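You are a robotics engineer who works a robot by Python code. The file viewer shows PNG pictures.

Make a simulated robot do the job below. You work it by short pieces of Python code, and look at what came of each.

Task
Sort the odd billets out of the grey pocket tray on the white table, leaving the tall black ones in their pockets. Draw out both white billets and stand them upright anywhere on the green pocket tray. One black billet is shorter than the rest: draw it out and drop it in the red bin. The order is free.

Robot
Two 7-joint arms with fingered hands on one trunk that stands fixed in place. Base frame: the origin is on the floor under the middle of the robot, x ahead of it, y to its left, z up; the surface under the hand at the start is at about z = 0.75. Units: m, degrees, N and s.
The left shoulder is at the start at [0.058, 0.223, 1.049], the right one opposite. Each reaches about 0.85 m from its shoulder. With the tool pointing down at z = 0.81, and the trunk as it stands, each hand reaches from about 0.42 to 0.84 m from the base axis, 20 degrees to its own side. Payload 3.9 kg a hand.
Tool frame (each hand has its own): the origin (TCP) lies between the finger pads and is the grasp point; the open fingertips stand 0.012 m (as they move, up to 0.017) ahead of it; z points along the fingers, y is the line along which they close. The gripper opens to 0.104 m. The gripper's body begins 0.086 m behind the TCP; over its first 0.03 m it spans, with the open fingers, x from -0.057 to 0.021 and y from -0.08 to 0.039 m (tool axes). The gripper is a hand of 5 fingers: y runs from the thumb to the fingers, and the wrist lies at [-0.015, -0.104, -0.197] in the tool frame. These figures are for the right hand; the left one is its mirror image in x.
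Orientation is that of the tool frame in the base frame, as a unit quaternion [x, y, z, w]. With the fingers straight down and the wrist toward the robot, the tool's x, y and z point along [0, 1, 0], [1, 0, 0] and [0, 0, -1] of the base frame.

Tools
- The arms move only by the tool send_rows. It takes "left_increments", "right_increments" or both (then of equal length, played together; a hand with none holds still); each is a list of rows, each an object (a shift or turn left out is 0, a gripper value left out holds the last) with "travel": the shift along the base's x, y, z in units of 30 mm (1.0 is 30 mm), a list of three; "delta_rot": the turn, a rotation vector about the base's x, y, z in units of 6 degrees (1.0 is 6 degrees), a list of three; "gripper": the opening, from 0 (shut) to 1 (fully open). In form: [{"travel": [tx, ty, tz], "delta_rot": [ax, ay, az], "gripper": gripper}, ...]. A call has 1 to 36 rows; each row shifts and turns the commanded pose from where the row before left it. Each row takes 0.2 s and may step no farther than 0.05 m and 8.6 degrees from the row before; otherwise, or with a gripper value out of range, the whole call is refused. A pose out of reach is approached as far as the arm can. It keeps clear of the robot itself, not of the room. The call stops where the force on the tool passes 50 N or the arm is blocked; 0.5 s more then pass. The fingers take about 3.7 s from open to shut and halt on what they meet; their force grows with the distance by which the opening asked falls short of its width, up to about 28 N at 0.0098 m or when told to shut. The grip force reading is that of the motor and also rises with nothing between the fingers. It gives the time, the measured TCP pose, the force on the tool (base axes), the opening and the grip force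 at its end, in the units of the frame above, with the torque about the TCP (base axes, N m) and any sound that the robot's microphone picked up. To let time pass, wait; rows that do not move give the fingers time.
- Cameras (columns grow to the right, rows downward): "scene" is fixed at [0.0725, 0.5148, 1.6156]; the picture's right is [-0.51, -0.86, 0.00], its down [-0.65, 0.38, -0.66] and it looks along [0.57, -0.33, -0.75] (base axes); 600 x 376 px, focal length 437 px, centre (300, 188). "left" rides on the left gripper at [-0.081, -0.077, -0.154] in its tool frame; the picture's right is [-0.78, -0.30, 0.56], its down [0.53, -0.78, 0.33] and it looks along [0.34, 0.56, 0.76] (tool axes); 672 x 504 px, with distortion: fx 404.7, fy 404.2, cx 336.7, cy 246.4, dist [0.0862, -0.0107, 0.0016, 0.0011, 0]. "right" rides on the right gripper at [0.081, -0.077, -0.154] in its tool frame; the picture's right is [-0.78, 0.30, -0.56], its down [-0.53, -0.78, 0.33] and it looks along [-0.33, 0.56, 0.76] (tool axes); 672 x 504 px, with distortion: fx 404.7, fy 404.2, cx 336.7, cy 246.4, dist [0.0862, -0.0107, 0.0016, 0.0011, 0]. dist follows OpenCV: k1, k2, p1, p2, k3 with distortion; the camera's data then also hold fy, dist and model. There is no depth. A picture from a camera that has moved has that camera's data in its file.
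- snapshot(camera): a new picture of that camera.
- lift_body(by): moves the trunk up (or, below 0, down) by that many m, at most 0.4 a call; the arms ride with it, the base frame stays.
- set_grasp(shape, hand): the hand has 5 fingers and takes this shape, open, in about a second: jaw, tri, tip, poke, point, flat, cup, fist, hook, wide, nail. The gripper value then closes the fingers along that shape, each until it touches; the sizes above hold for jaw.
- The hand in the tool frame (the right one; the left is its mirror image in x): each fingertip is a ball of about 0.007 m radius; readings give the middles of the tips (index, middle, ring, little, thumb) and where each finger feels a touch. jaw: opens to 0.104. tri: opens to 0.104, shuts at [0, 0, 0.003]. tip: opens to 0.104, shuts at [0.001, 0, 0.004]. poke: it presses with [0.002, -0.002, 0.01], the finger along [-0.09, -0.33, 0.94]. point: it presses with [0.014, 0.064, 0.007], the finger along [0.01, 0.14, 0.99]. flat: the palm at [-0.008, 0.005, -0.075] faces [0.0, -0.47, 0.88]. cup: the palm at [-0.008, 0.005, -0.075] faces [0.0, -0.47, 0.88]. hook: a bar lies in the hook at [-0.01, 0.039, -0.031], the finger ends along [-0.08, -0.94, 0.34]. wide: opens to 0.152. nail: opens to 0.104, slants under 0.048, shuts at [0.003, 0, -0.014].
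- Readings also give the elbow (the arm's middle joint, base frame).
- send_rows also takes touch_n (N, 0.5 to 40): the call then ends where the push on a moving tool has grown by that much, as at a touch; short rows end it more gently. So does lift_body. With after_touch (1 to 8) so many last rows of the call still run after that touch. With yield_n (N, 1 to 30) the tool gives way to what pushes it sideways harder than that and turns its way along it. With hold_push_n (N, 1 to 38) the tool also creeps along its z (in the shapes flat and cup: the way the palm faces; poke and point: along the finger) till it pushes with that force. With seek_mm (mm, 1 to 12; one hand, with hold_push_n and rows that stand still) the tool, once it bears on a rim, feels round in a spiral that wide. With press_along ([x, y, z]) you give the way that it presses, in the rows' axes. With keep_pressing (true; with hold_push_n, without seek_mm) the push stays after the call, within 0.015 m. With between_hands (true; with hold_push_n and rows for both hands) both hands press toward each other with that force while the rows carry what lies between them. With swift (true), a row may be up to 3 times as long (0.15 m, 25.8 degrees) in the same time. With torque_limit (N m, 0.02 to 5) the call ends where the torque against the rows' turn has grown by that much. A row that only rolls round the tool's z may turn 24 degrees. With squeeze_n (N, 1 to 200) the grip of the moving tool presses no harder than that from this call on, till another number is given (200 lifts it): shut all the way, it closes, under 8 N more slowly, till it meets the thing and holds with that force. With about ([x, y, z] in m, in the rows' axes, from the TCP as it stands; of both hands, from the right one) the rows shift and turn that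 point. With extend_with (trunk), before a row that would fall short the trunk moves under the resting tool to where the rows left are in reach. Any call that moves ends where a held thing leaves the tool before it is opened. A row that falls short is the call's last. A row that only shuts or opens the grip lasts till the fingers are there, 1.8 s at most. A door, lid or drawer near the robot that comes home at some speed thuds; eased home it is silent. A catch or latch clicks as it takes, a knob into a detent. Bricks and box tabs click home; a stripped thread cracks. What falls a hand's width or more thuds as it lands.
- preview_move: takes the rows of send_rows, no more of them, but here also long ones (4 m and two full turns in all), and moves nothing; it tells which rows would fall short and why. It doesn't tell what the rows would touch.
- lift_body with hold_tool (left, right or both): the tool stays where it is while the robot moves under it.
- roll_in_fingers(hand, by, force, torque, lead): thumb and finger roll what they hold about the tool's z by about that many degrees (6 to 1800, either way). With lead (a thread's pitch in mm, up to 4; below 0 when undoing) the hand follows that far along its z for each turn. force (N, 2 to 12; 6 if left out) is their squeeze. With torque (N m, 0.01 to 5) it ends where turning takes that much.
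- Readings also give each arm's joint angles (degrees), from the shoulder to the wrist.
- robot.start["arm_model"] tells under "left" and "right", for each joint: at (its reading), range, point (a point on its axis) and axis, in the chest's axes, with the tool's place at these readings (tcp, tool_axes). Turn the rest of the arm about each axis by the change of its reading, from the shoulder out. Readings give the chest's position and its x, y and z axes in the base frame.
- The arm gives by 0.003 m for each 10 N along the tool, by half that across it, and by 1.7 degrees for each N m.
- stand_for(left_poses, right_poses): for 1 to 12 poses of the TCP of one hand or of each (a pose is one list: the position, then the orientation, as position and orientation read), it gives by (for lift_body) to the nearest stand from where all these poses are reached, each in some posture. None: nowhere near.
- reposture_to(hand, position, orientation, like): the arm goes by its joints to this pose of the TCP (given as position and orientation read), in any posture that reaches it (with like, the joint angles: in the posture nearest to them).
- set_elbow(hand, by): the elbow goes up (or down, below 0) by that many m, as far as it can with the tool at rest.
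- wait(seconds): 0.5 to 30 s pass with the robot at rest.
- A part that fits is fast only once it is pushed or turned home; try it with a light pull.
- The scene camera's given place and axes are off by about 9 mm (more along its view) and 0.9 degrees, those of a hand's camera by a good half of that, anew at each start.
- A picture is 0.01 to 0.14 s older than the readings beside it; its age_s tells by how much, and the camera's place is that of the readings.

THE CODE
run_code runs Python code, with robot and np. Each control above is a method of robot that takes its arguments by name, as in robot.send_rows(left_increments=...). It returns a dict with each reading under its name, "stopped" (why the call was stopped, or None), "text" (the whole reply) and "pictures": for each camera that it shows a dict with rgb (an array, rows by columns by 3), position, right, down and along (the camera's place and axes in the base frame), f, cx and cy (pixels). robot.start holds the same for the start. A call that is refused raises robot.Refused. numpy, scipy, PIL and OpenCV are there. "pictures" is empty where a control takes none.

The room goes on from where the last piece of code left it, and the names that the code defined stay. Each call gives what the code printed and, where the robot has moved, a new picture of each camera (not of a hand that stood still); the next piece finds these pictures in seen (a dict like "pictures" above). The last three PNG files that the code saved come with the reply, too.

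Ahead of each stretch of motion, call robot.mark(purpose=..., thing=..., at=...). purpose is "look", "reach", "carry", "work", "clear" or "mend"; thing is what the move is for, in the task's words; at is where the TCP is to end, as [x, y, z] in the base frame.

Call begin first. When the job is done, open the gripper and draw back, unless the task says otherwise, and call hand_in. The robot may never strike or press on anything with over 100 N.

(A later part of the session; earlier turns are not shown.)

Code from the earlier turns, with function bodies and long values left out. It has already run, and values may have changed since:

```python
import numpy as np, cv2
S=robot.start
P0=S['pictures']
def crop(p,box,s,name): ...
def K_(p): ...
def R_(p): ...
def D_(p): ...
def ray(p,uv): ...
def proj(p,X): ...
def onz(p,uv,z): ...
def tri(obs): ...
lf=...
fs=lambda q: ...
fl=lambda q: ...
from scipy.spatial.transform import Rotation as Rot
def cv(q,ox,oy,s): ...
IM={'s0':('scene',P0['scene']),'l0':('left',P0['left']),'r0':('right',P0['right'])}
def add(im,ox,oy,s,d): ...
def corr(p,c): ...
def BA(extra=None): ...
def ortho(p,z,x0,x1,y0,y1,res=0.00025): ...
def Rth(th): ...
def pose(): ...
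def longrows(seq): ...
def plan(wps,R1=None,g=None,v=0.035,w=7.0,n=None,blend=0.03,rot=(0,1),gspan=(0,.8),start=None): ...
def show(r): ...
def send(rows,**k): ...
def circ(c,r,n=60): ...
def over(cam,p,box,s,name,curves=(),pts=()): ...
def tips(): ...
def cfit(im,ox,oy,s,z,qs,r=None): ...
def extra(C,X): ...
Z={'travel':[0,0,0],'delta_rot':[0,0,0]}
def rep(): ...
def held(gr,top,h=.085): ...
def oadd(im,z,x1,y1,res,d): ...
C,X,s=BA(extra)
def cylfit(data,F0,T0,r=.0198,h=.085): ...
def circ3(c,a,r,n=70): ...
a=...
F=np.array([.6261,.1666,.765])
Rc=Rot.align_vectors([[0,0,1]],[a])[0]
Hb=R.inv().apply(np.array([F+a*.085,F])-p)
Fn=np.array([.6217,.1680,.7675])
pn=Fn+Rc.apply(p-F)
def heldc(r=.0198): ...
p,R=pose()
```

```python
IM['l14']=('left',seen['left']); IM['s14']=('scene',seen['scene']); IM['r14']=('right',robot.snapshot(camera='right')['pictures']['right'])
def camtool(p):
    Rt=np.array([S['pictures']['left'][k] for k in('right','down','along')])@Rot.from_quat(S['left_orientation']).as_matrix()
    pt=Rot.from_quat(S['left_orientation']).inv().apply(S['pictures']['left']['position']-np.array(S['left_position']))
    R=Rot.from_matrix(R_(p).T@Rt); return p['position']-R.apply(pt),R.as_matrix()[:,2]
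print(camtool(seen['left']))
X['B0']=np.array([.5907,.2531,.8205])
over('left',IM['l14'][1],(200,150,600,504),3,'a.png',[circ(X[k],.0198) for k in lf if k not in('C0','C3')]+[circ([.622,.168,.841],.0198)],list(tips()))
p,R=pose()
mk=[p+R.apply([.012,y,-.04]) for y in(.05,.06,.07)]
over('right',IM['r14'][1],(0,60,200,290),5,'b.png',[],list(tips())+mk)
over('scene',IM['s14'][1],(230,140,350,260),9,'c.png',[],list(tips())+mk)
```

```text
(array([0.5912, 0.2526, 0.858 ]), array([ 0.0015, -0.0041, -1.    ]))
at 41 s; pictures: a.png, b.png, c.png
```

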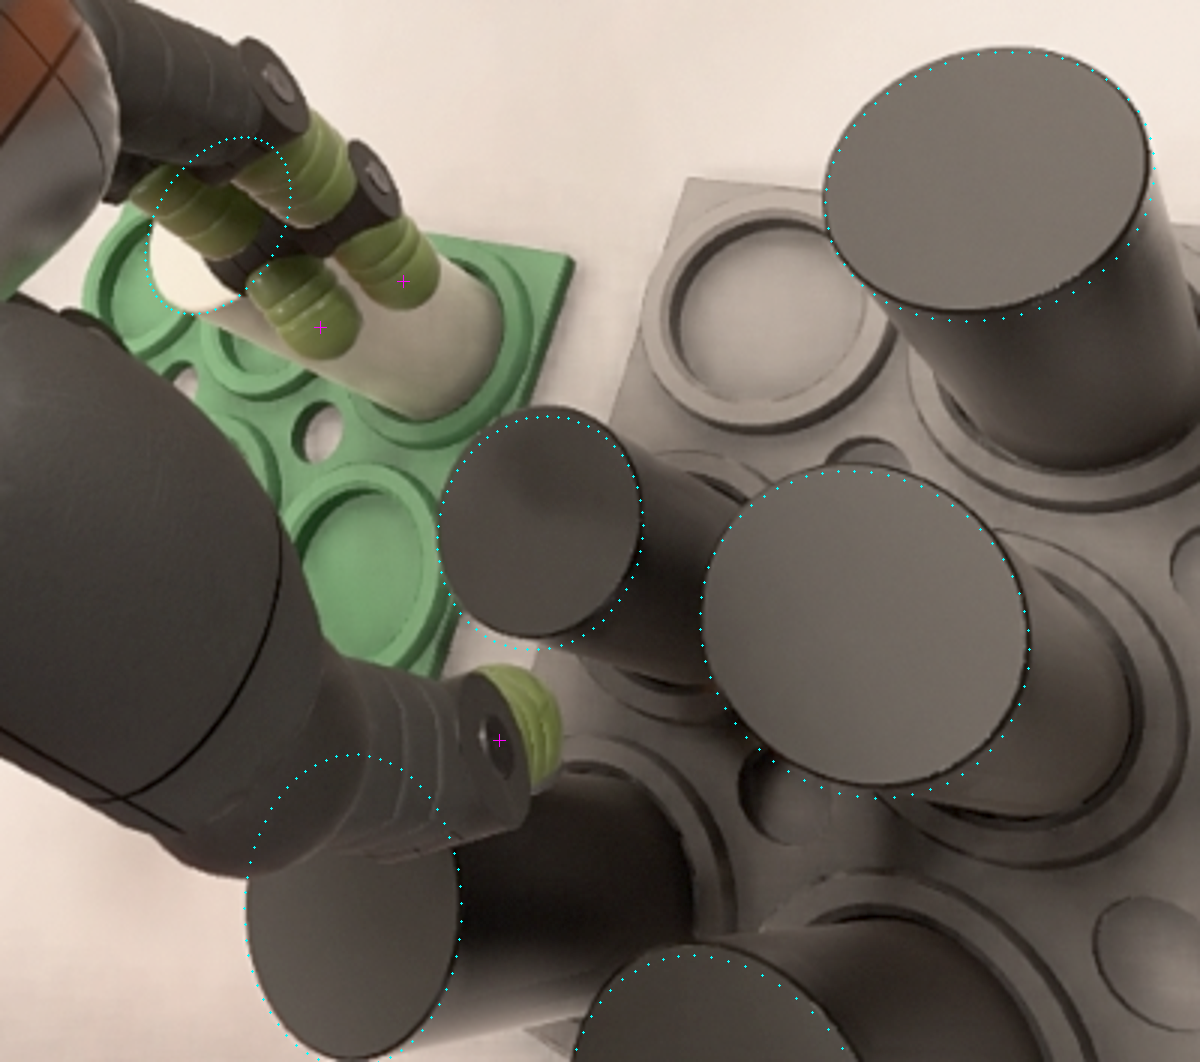

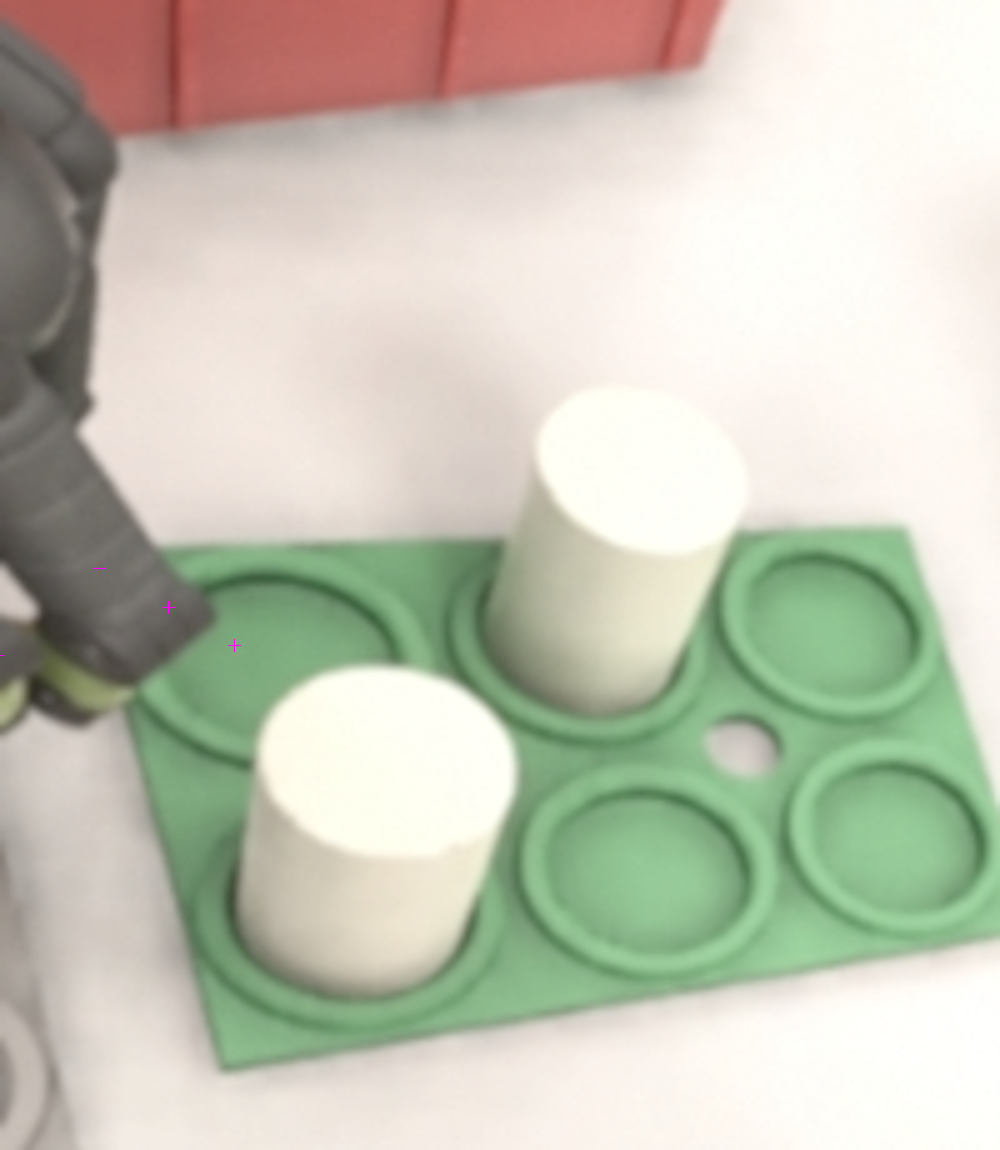

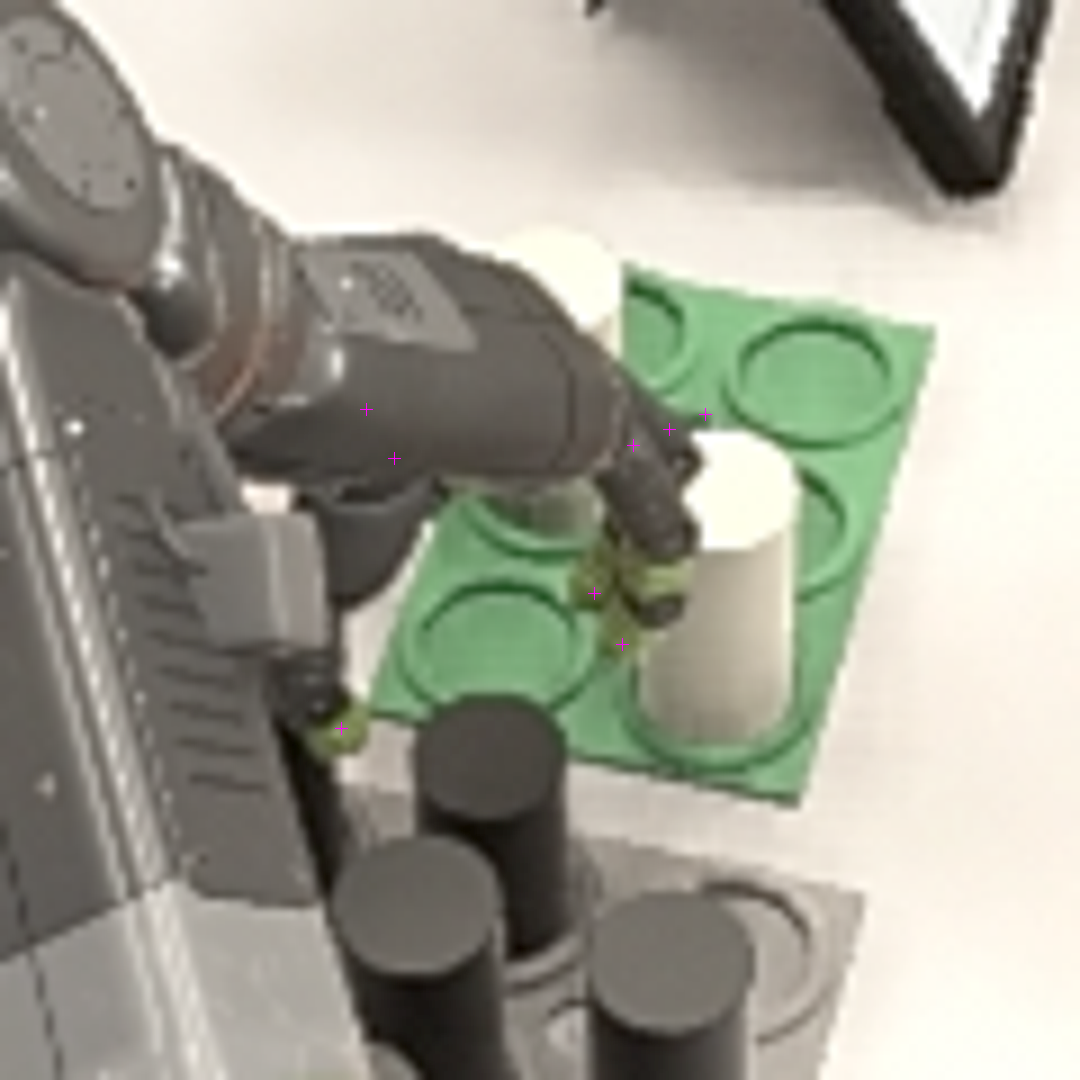

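```python
pt,_=camtool(IM['l14'][1]); R=pose()[1]
qr=corr(IM['r14'][1],C['right']); qs=corr(IM['s14'][1],C['scene'])
for ur,us in (((215,618),(700,448)),((170,660),(703,468))):
    K,e=tri([(qr,cv(ur,0,60,5)),(qs,cv(us,230,140,9))]); print(K,e,R.inv().apply(K-pt),np.linalg.norm(K[:2]-[.622,.167])-.02)
cfit('r14',0,60,5,.841,[(256,745),(380,664),(516,770),(405,856),(300,686),(480,705),(490,825),(295,820)])
cfit('l14',200,150,3,.8205,[(440,535),(550,405),(640,515),(530,637),(475,438),(615,440),(605,603),(462,600)])
print(onz(qr,cv((215,618),0,60,5),.858+.03),onz(qr,cv((215,618),0,60,5),.858+.04))
```

```text
[0.6031 0.1891 0.8933] [np.float64(0.004169960983492618), np.float64(0.004169960983492672)] [ 0.0129  0.0635 -0.035 ] 0.009127826211529598
[0.596  0.1907 0.8915] [np.float64(0.001982321469005809), np.float64(0.0019823214690057748)] [ 0.0058  0.062  -0.0332] 0.015162254546094472
circle [0.6216 0.1678 0.841 ] r 0.0200 res 0.0004
circle [0.5898 0.2513 0.8205] r 0.0196 res 0.0003
[0.6095 0.1925 0.888 ] [0.6053 0.1899 0.898 ]
at 41 s; pictures: none, as the robot has not moved
```

```python
robot.mark(purpose="reach",thing="short black billet",at=[0.590,0.252,0.802])
r=send(plan([(.5900,.2524,.802)],Rth(-91),v=.012,start=(pt,pose()[1])),touch_n=2.5)
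```

```text
stopped None t 43.7 pos [0.5901 0.256  0.8034] th -91.4 z [-0.0039  0.006  -1.    ]
   left_wrist_force: [0.6, 0.1, -0.4]
   left_torque: [0.01, 0.02, -0.02]
   left_gripper_width: 0.0575
   left_finger_force: 0.2
   left_fingertips: [[-0.0092, 0.0347, 0.004], [0.0079, 0.0365, 0.0038], [0.0248, -0.0069, -0.0548], [0.036, -0.0081, -0.0618], [0.0011, -0.0365, 0.0032]]
   left_joint angles: [75.1, 36.1, -46.8, 59.7, 94.2, -93.6, -73.7]
   left_elbow: [0.314, 0.4029, 0.9487]
   left joints allow a turn about the tool's z of: [40.0, -250.0]
   chest position: [0.0211, 0.0012, 1.0559]
at 44 s; pictures: scene, left
```

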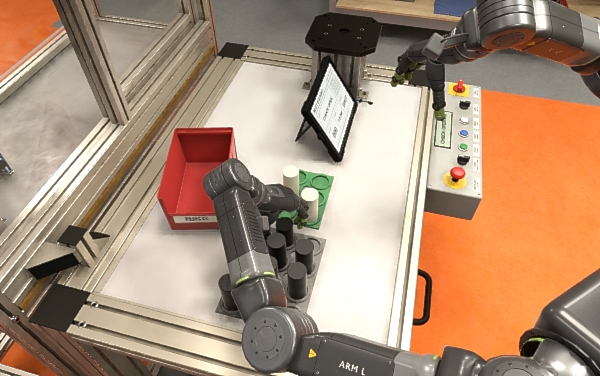

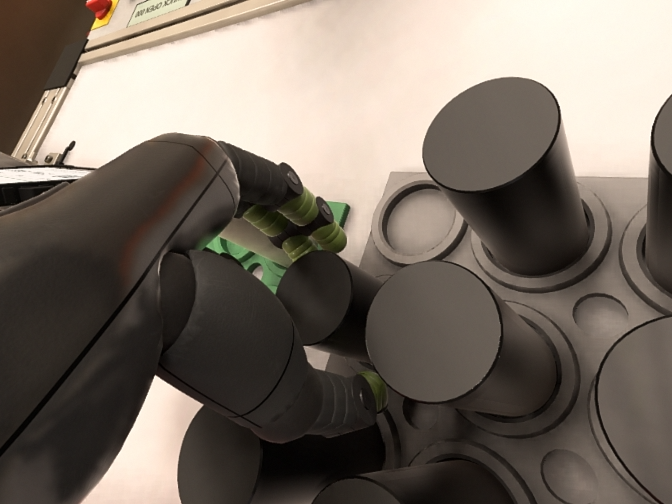

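```python
IM['l15']=('left',seen['left']); pt,_=camtool(seen['left']); print(pt)
over('left',IM['l15'][1],(230,210,430,380),6,'a.png',[circ([.590,.2515,.8205],.0198)],list(tips()))
rb=Rth(-29); ax=np.array([np.sin(np.radians(29)),np.cos(np.radians(29)),0])
for tilt in (0,10,20):
    Rb=Rot.from_rotvec(-np.radians(tilt)*ax)*rb
    rows=plan([(.590,.252,.96),(.785,.374,.96),(.785,.374,.835)],Rb,blend=.04,rot=(.25,.75))
    print(tilt,Rb.as_matrix()[:,2],len(rows),robot.preview_move(left_increments=rows)['text'])
for k in('R1','R2','R3','R4'): print(k,X[k])
L0=corr(P0['left'],C['left']);qs=corr(IM['s10'][1],C['scene'])
print('lip',tri([(L0,cv((177,650),330,0,4)),(qs,(167.5,213.5))]),tri([(L0,cv((246,730),330,0,4)),(qs,(171,229.5))]))
```

```text
[0.5911 0.254  0.8026]
0 [ 0.  0. -1.] 25 left hand would fall short: row 15, 16, 17, 18 (row 15: joint 4 at its end (1 is at the shoulder); short by 0.029 m and 7.0 degrees; the last pose is in reach with the trunk moved by -0.15 m; with extend_with the robot looks for a place from which the rows are in reach)
left fingertips at the last pose, as now bent (base frame): [[0.812, 0.349, 0.831], [0.821, 0.363, 0.831], [0.791, 0.399, 0.891], [0.796, 0.409, 0.897], [0.754, 0.392, 0.832]]
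10 [ 0.1519 -0.0842 -0.9848] 26 left hand would fall short: row 16, 17, 18, 19 (row 16: joint 4 at its end (1 is at the shoulder); short by 0.004 m and 1.0 degrees; the last pose is in reach with the trunk moved by -0.05 m; with extend_with the robot looks for a place from which the rows are in reach)
left fingertips at the last pose, as now bent (base frame): [[0.812, 0.348, 0.838], [0.821, 0.362, 0.838], [0.783, 0.403, 0.889], [0.786, 0.413, 0.895], [0.754, 0.391, 0.826]]
20 [ 0.2991 -0.1658 -0.9397] 26 left hand would fall short: row 19 (row 19: the arm is stretched; short by 0.023 m and 0.0 degrees; the last pose is in reach with the trunk moved by -0.15 m; with extend_with the robot looks for a place from which the rows are in reach)
left fingertips at the last pose, as now bent (base frame): [[0.811, 0.348, 0.844], [0.82, 0.363, 0.844], [0.775, 0.407, 0.886], [0.777, 0.418, 0.891], [0.756, 0.39, 0.82]]
R1 [0.9625 0.3652 0.8731]
R2 [0.8911 0.2369 0.8731]
R3 [0.7596 0.4766 0.8731]
R4 [0.6851 0.3488 0.8731]
lip (array([0.7549, 0.4689, 0.8163]), [np.float64(0.0004034250084100759), np.float64(0.00040342500841000545)]) (array([0.7667, 0.4736, 0.7411]), [np.float64(0.0006121828305385798), np.float64(0.0006121828305386705)])
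at 44 s; pictures: scene, a.png
```

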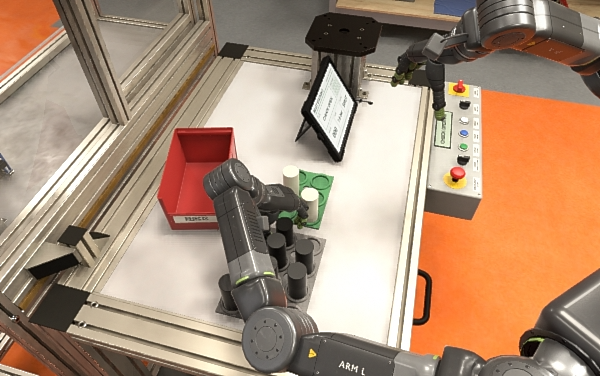

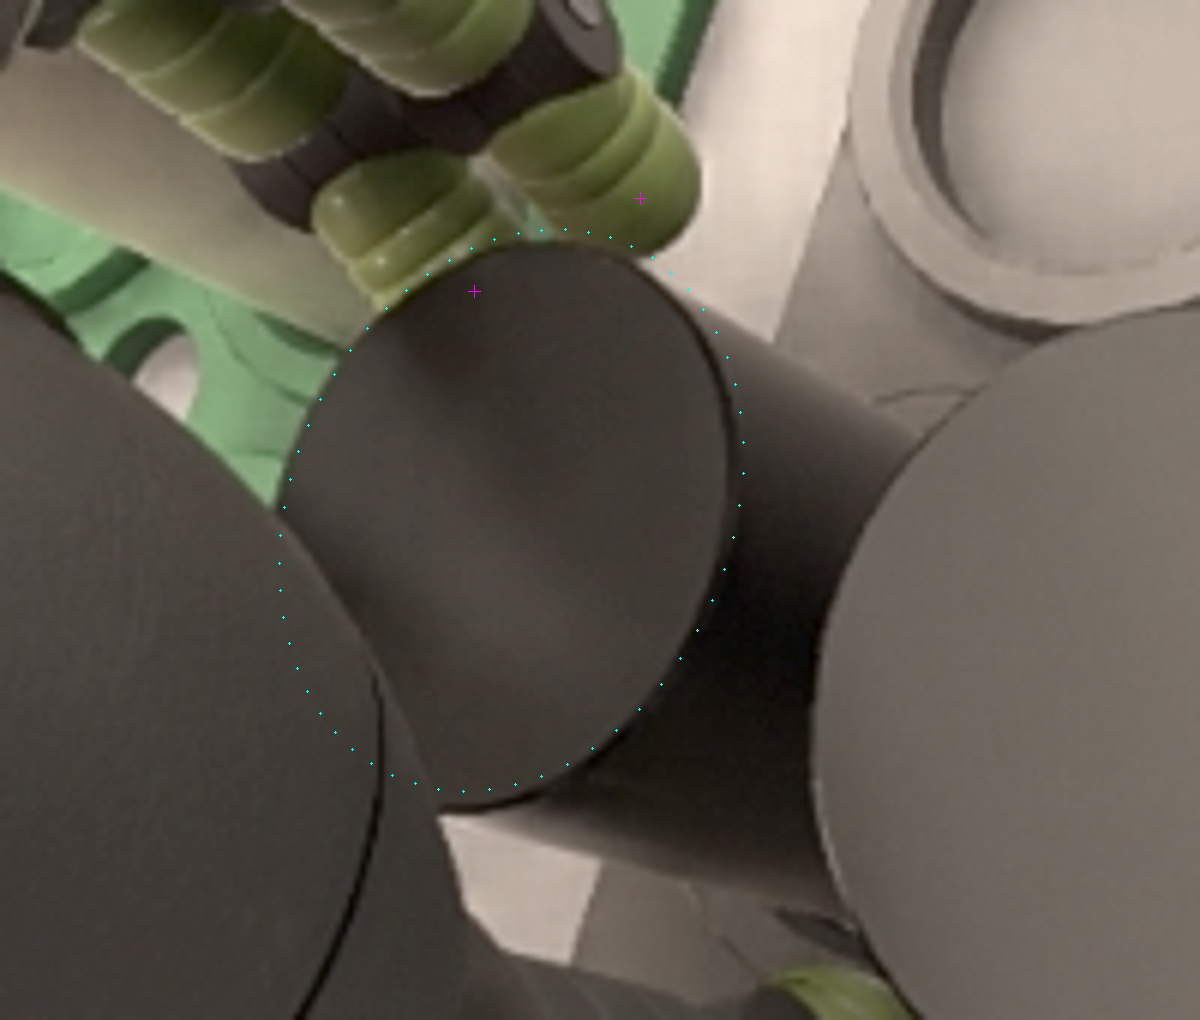

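```python
r=send([{'travel':[0,-.0012/.03,0],'delta_rot':[0,0,0],'gripper':0.5},dict(Z,gripper=0.0),Z,Z,Z],squeeze_n=15)
Rb=Rot.from_rotvec(-np.radians(12)*ax)*rb
p=pose()[0]
rows=plan([(p[0],p[1],.95),(.76,.382,.95),(.785,.375,.835)],Rb,blend=.04,rot=(.25,.7))
print(robot.preview_move(left_increments=rows)['text'])
```

```text
stopped None t 46.1 pos [0.5903 0.2545 0.8034] th -91.4 z [-0.0039  0.006  -1.    ]
   left_wrist_force: [1.0, -0.2, 0.5]
   left_mean force: [0.03, 0.0, -0.07]
   left_torque: [0.02, 0.01, 0.04]
   left_gripper_width: 0.0328
   left_finger_force: 15.2
   left_fingertips: [[-0.0092, 0.0232, 0.0044], [0.0077, 0.023, 0.0037], [0.0244, -0.0067, -0.0624], [0.0366, -0.0081, -0.0678], [0.0003, -0.0245, 0.003]]
   left_touch: [[-0.0079, 0.0191, 0.0041], [0.0065, 0.0191, 0.0039], -, -, [0.0002, -0.0207, 0.0031]]
   left_joint angles: [75.1, 36.1, -46.7, 59.8, 94.2, -93.5, -73.6]
   left_elbow: [0.314, 0.4029, 0.9487]
   left joints allow a turn about the tool's z of: [40.0, -250.0]
   chest position: [0.0211, 0.0012, 1.0559]
left hand would fall short: row 20, 22, 23, 25 (row 20: joint 4 at its end (1 is at the shoulder); short by 0.006 m and 0.0 degrees; the last pose is in reach with the trunk moved by -0.05 m; with extend_with the robot looks for a place from which the rows are in reach)
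left fingertips at the last pose, as now bent (base frame): [[0.801, 0.355, 0.836], [0.809, 0.37, 0.836], [0.779, 0.405, 0.895], [0.783, 0.417, 0.9], [0.764, 0.386, 0.827]]
at 46 s; pictures: scene, left
```

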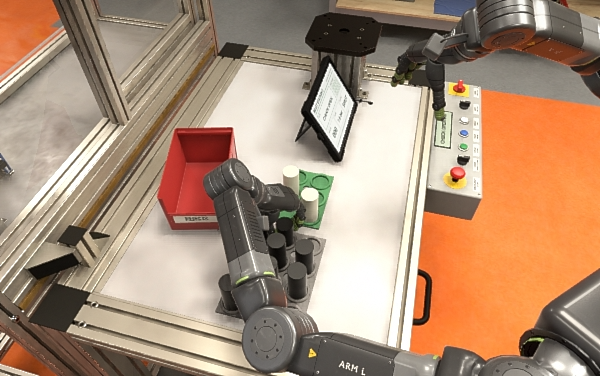

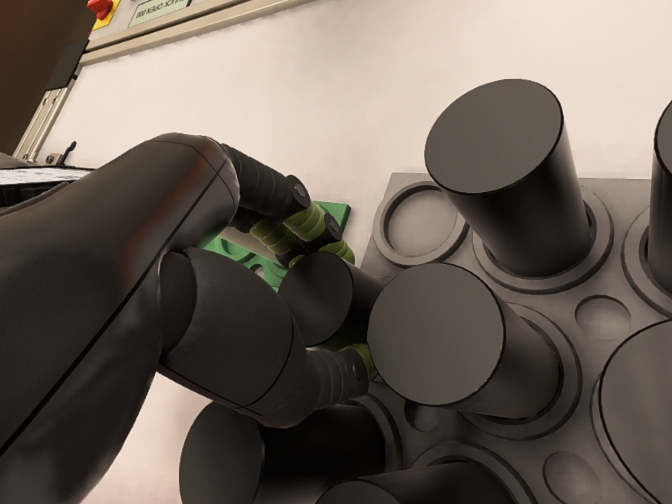

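```python
robot.mark(purpose="carry",thing="short black billet",at=[0.772,0.381,0.835])
r=send(plan([(p[0],p[1],.92)],v=.022))
for th,tilt in ((-20,12),(-20,18),(-29,18)):
    axx=np.array([np.sin(np.radians(-th)),np.cos(np.radians(th)),0]); Rb=Rot.from_rotvec(-np.radians(tilt)*axx)*Rth(th)
    rows=plan([(.64,.30,.955),(.745,.385,.955),(.772,.381,.835)],Rb,blend=.04,rot=(0,.65),v=.03)
    print(th,tilt,len(rows),robot.preview_move(left_increments=rows)['text'])
```

```text
stopped None t 48.1 pos [0.5897 0.2542 0.9223] th -91.4 z [-0.0039  0.006  -1.    ]
   left_wrist_force: [-0.6, -0.7, -0.8]
   left_torque: [0.01, -0.01, 0.05]
   left_gripper_width: 0.0323
   left_finger_force: 14.9
   left_fingertips: [[-0.0078, 0.0224, 0.0036], [0.0077, 0.023, 0.0037], [0.0256, -0.004, -0.0657], [0.0363, -0.0053, -0.07], [0.0003, -0.0245, 0.003]]
   left_touch: [[-0.0065, 0.0187, 0.0038], [0.0069, 0.0197, 0.0041], -, -, [0.0007, -0.0194, 0.0028]]
   left_joint angles: [86.6, 35.0, -44.0, 59.3, 95.7, -104.1, -65.8]
   left_elbow: [0.3305, 0.4014, 1.0021]
   left joints allow a turn about the tool's z of: [30.0, -230.0]
   chest position: [0.0213, 0.0012, 1.0559]
-20 12 23 every row is in reach
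left fingertips at the last pose, as now bent (base frame): [[0.792, 0.365, 0.834], [0.797, 0.38, 0.834], [0.764, 0.41, 0.896], [0.767, 0.422, 0.9], [0.75, 0.389, 0.825]]
-20 18 23 every row is in reach
left fingertips at the last pose, as now bent (base frame): [[0.792, 0.365, 0.836], [0.797, 0.38, 0.836], [0.758, 0.412, 0.894], [0.76, 0.424, 0.898], [0.751, 0.388, 0.822]]
-29 18 20 every row is in reach
left fingertips at the last pose, as now bent (base frame): [[0.789, 0.362, 0.837], [0.797, 0.376, 0.837], [0.763, 0.414, 0.895], [0.767, 0.425, 0.898], [0.752, 0.391, 0.823]]
at 48 s; pictures: scene, left
```

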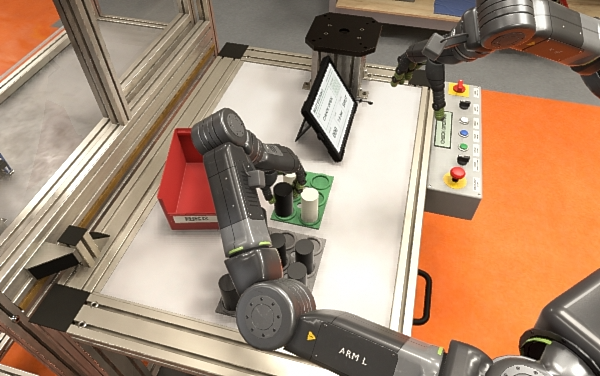

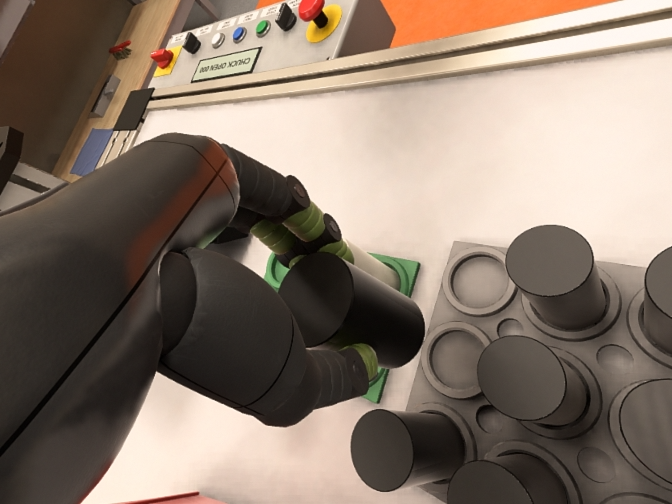

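```python
th,tilt=-26,18
axx=np.array([np.sin(np.radians(-th)),np.cos(np.radians(th)),0]); Rb=Rot.from_rotvec(-np.radians(tilt)*axx)*Rth(th)
rows=plan([(.64,.30,.955),(.755,.385,.955),(.783,.376,.84)],Rb,blend=.04,rot=(0,.65),v=.03)
t=robot.preview_move(left_increments=rows)['text']; print(t)
if t.startswith('every'):
    robot.mark(purpose="carry",thing="short black billet",at=[0.783,0.376,0.84])
    r=send(rows)
```

```text
left hand would fall short: row 20 (row 20: joint 4 at its end (1 is at the shoulder); short by 0.006 m and 0.0 degrees; the last pose is in reach with the trunk moved by -0.15 m; with extend_with the robot looks for a place from which the rows are in reach)
left fingertips at the last pose, as now bent (base frame): [[0.801, 0.358, 0.842], [0.808, 0.373, 0.842], [0.773, 0.409, 0.9], [0.776, 0.42, 0.903], [0.763, 0.386, 0.828]]
at 48 s; pictures: scene
```

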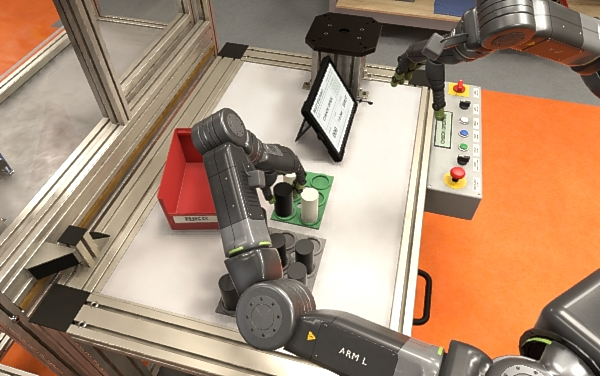

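```python
for th,tilt,end in ((-20,20,(.780,.378,.838)),(-18,22,(.777,.379,.838)),(-20,18,(.774,.380,.84))):
    axx=np.array([np.sin(np.radians(-th)),np.cos(np.radians(th)),0]); Rb=Rot.from_rotvec(-np.radians(tilt)*axx)*Rth(th)
    rows=plan([(.64,.30,.955),(.75,.385,.955),end],Rb,blend=.04,rot=(0,.65),v=.03)
    t=robot.preview_move(left_increments=rows)['text']; print(t)
    if t.startswith('every'):
        robot.mark(purpose="carry",thing="short black billet",at=list(end))
        r=send(rows); break
```

```text
every row is in reach
left fingertips at the last pose, as now bent (base frame): [[0.799, 0.362, 0.841], [0.805, 0.377, 0.841], [0.764, 0.41, 0.897], [0.766, 0.422, 0.9], [0.759, 0.385, 0.825]]
stopped None t 53.8 pos [0.7801 0.3777 0.8363] th -19.7 z [ 0.3242 -0.1184 -0.9385]
   left_wrist_force: [1.0, 1.0, -1.4]
   left_torque: [-0.02, 0.01, 0.03]
   left_gripper_width: 0.0319
   left_finger_force: 15.1
   left_fingertips: [[-0.0085, 0.0232, 0.0038], [0.0091, 0.0237, 0.0039], [0.0256, -0.004, -0.0657], [0.0363, -0.0053, -0.07], [0.0003, -0.0245, 0.003]]
   left_touch: [[-0.0067, 0.0186, 0.0048], [0.008, 0.0179, 0.004], -, -, [-0.0011, -0.0207, 0.0031]]
   left_joint angles: [79.5, 32.5, -37.9, 35.1, 79.0, -47.8, -39.0]
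   left_elbow: [0.3276, 0.389, 0.963]
   left joints allow a turn about the tool's z of: [0.0, -100.0]
   chest position: [0.0224, 0.0025, 1.0544]
at 54 s; pictures: scene, left
```

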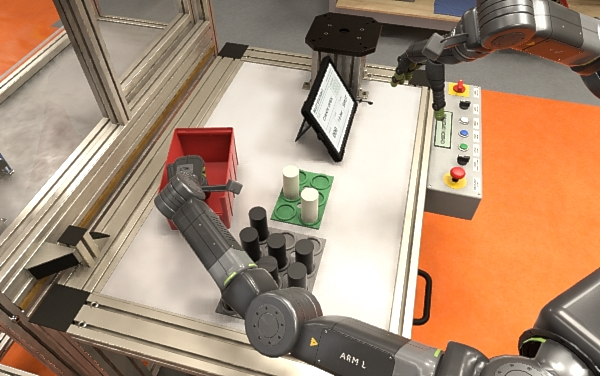

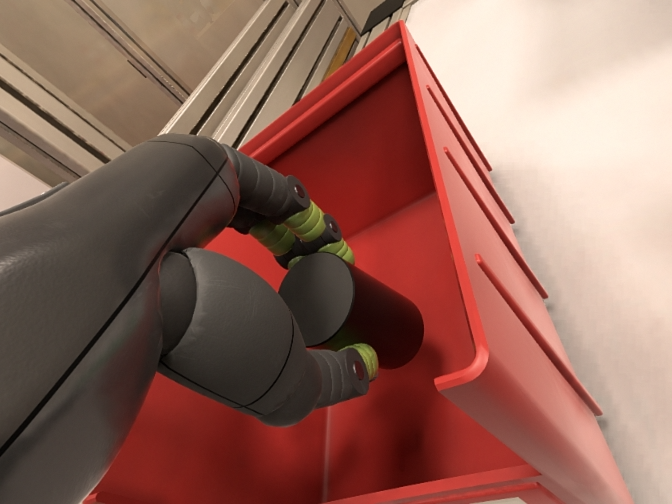

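```python
robot.mark(purpose="clear",thing="short black billet",at=[0.52,0.43,1.05])
r=send([dict(Z,gripper=0.58)])
rows=plan([(.755,.386,.97),(.52,.43,1.05)],Rth(-15),g=1.0,gspan=(.4,.95),blend=.06,rot=(.35,1),v=.035)
t=robot.preview_move(left_increments=rows)['text']; print(t)
if t.startswith('every'): r=send(rows)
```

```text
stopped None t 55.3 pos [0.7797 0.3779 0.8363] th -19.7 z [ 0.3242 -0.1184 -0.9385]
   left_wrist_force: [0.1, 0.2, -0.1]
   left_mean force: [0.11, -0.05, -0.49]
   left_torque: [-0.02, 0.01, -0.01]
   left_gripper_width: 0.0602
   left_finger_force: 0.0
   left_fingertips: [[-0.0095, 0.0376, 0.0041], [0.0085, 0.0372, 0.004], [0.0256, -0.0072, -0.0574], [0.0375, -0.0075, -0.0634], [-0.0001, -0.0384, 0.0031]]
   left_joint angles: [79.5, 32.5, -37.9, 35.1, 79.0, -47.8, -39.0]
   left_elbow: [0.3276, 0.389, 0.963]
   left joints allow a turn about the tool's z of: [0.0, -100.0]
   chest position: [0.0222, 0.0024, 1.0544]
every row is in reach
left fingertips at the last pose, as now bent (base frame): [[0.554, 0.411, 1.046], [0.559, 0.429, 1.046], [0.52, 0.455, 1.106], [0.522, 0.467, 1.113], [0.483, 0.44, 1.047]]
stopped None t 59.0 pos [0.5184 0.4293 1.0513] th -15.1 z [-0.0008  0.0044 -1.    ]
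   left_wrist_force: [0.0, 0.4, -0.2]
   left_torque: [0.01, 0.0, 0.01]
   left_gripper_width: 0.1016
   left_finger_force: 0.0
   left_fingertips: [[-0.0085, 0.0571, 0.0026], [0.009, 0.0591, 0.0044], [0.025, -0.0067, -0.056], [0.0364, -0.0092, -0.0621], [0.0001, -0.06, 0.0015]]
   left_joint angles: [92.2, 66.3, -40.0, 88.0, 82.0, -96.0, 1.8]
   left_elbow: [0.2036, 0.5189, 1.0462]
   left joints allow a turn about the tool's z of: [70.0, -140.0]
   chest position: [0.0214, 0.0028, 1.0569]
at 59 s; pictures: scene, left
```

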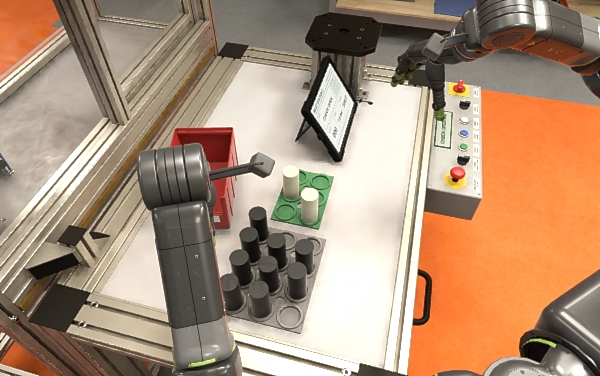

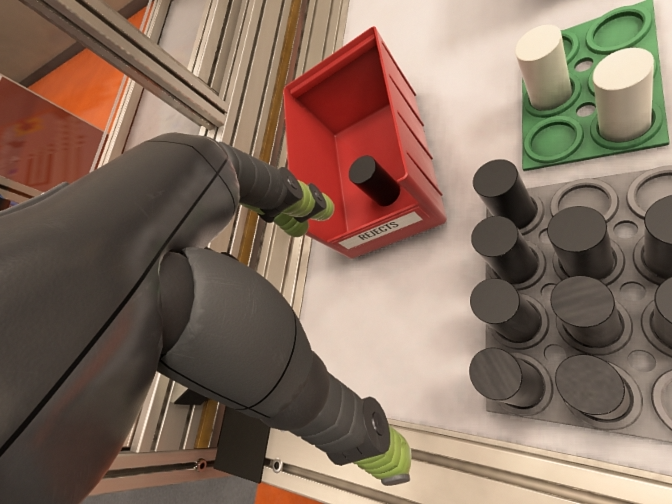

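```python
rest=[k for k in lf if k not in('C0','C3','B0')]
over('scene',seen['scene'],(150,110,400,350),5,'a.png',[circ(X[k],.0198) for k in rest],[X[k] for k in('G1','G2','G3','G4','T1','T2','R1','R2')])
over('left',seen['left'],(270,0,672,440),3,'b.png',[circ(X[k],.0198) for k in rest],[X[k] for k in('G1','G4','R1','R2','R4')])
```

```text
at 59 s; pictures: a.png, b.png
```

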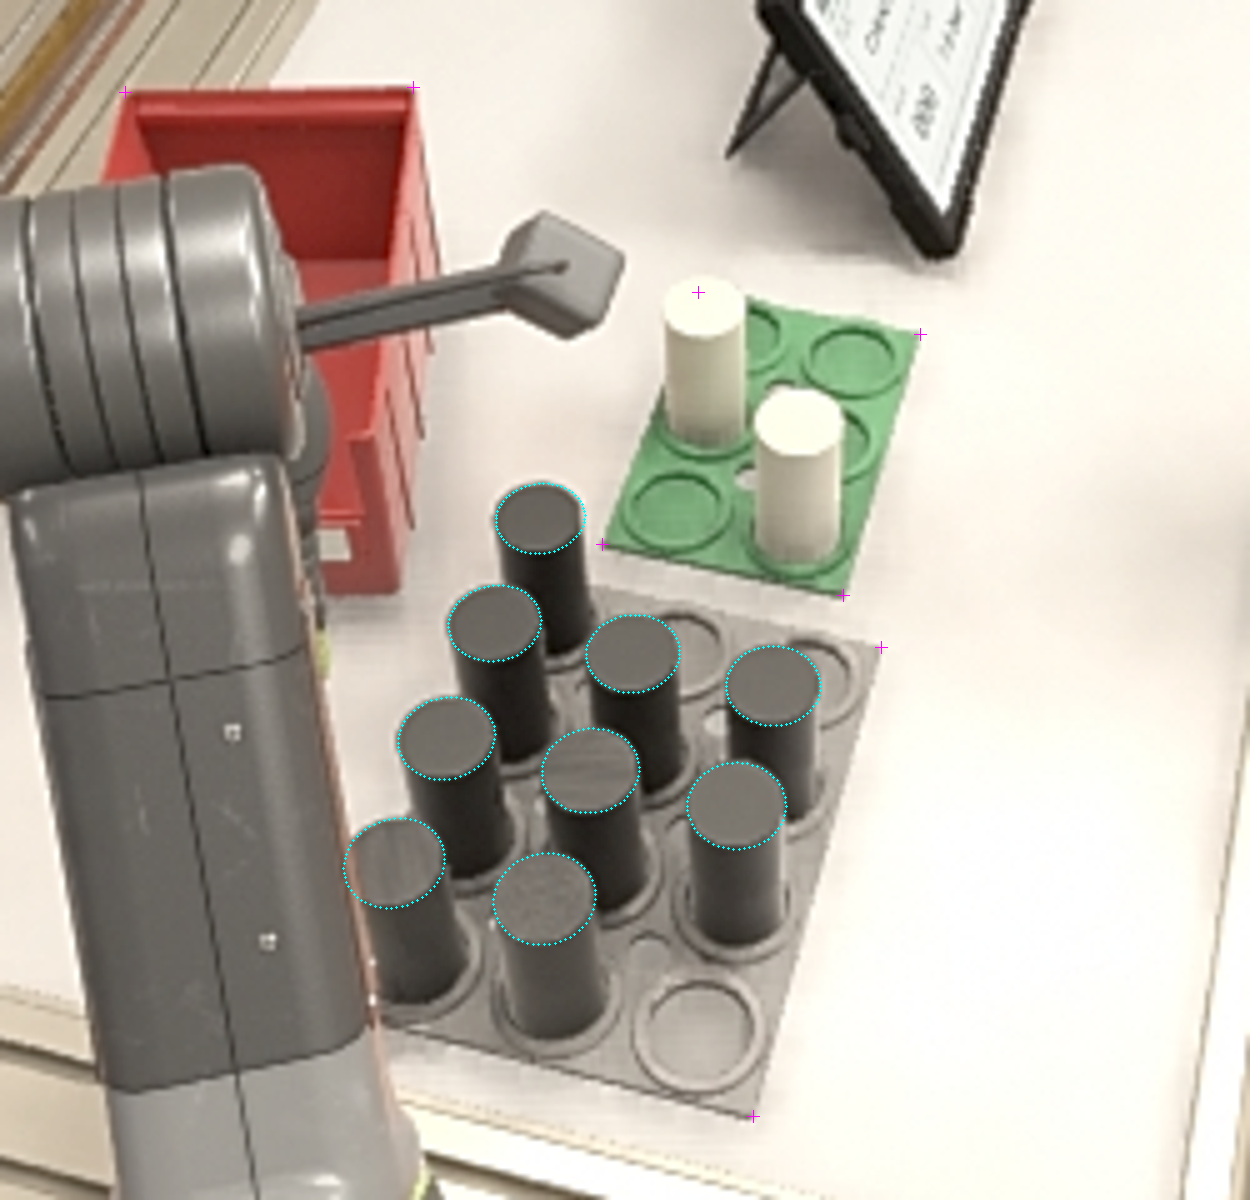

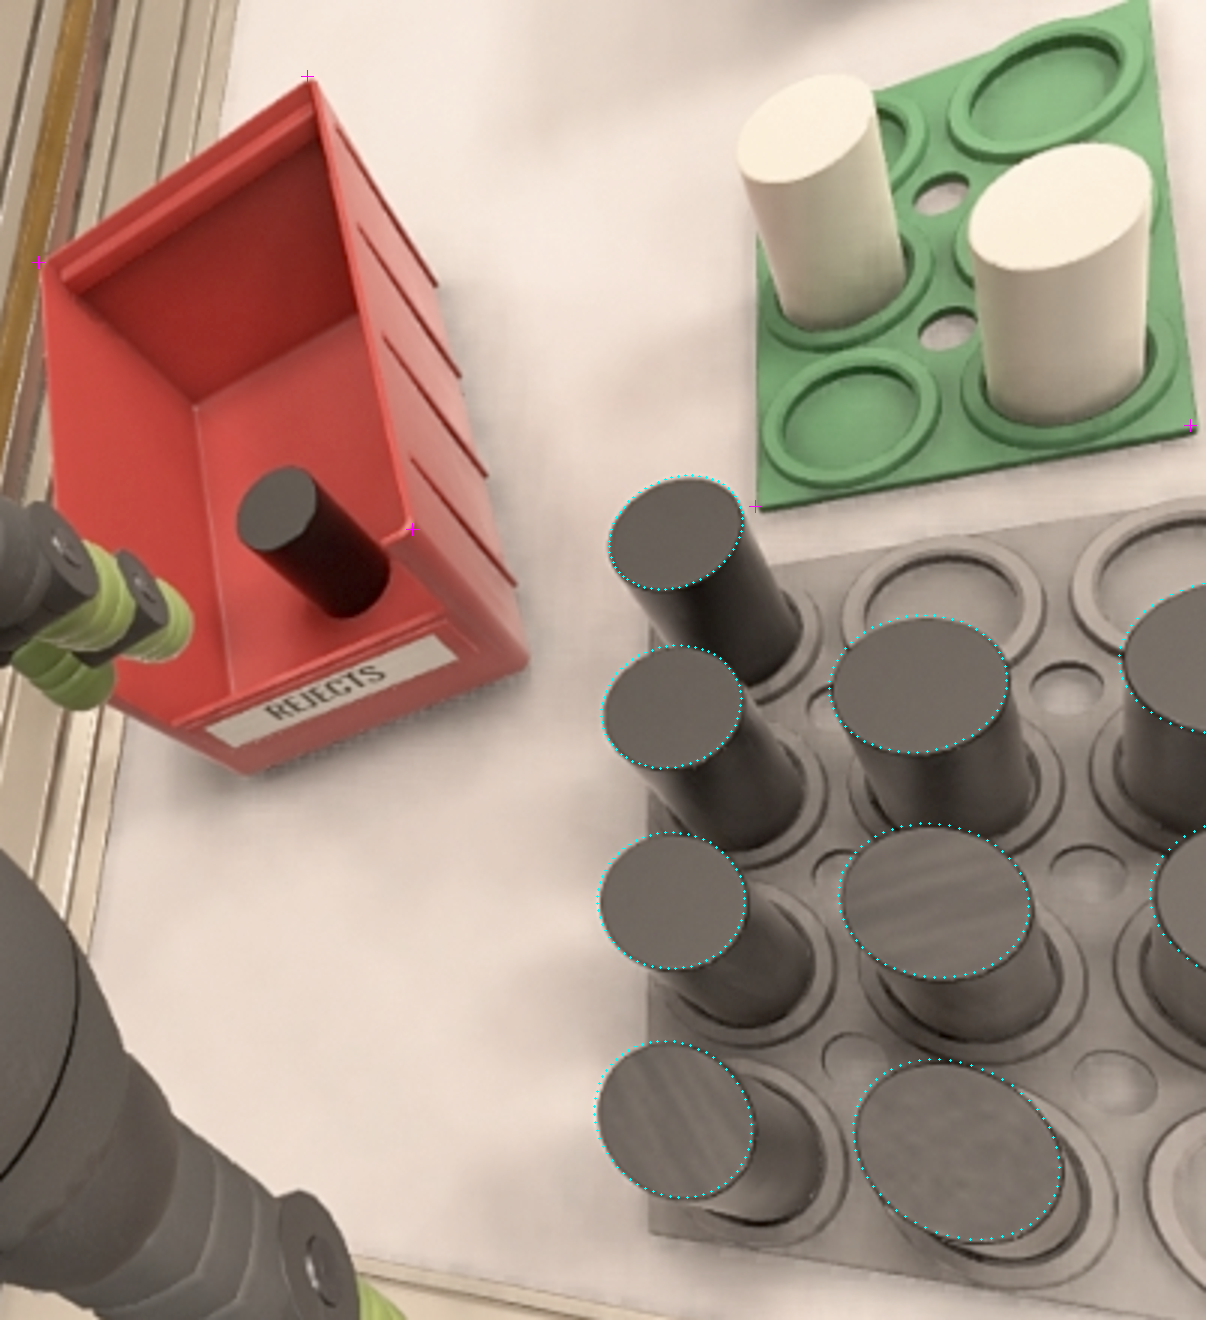

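Request:
hand_in()

```text
Handed in.
```

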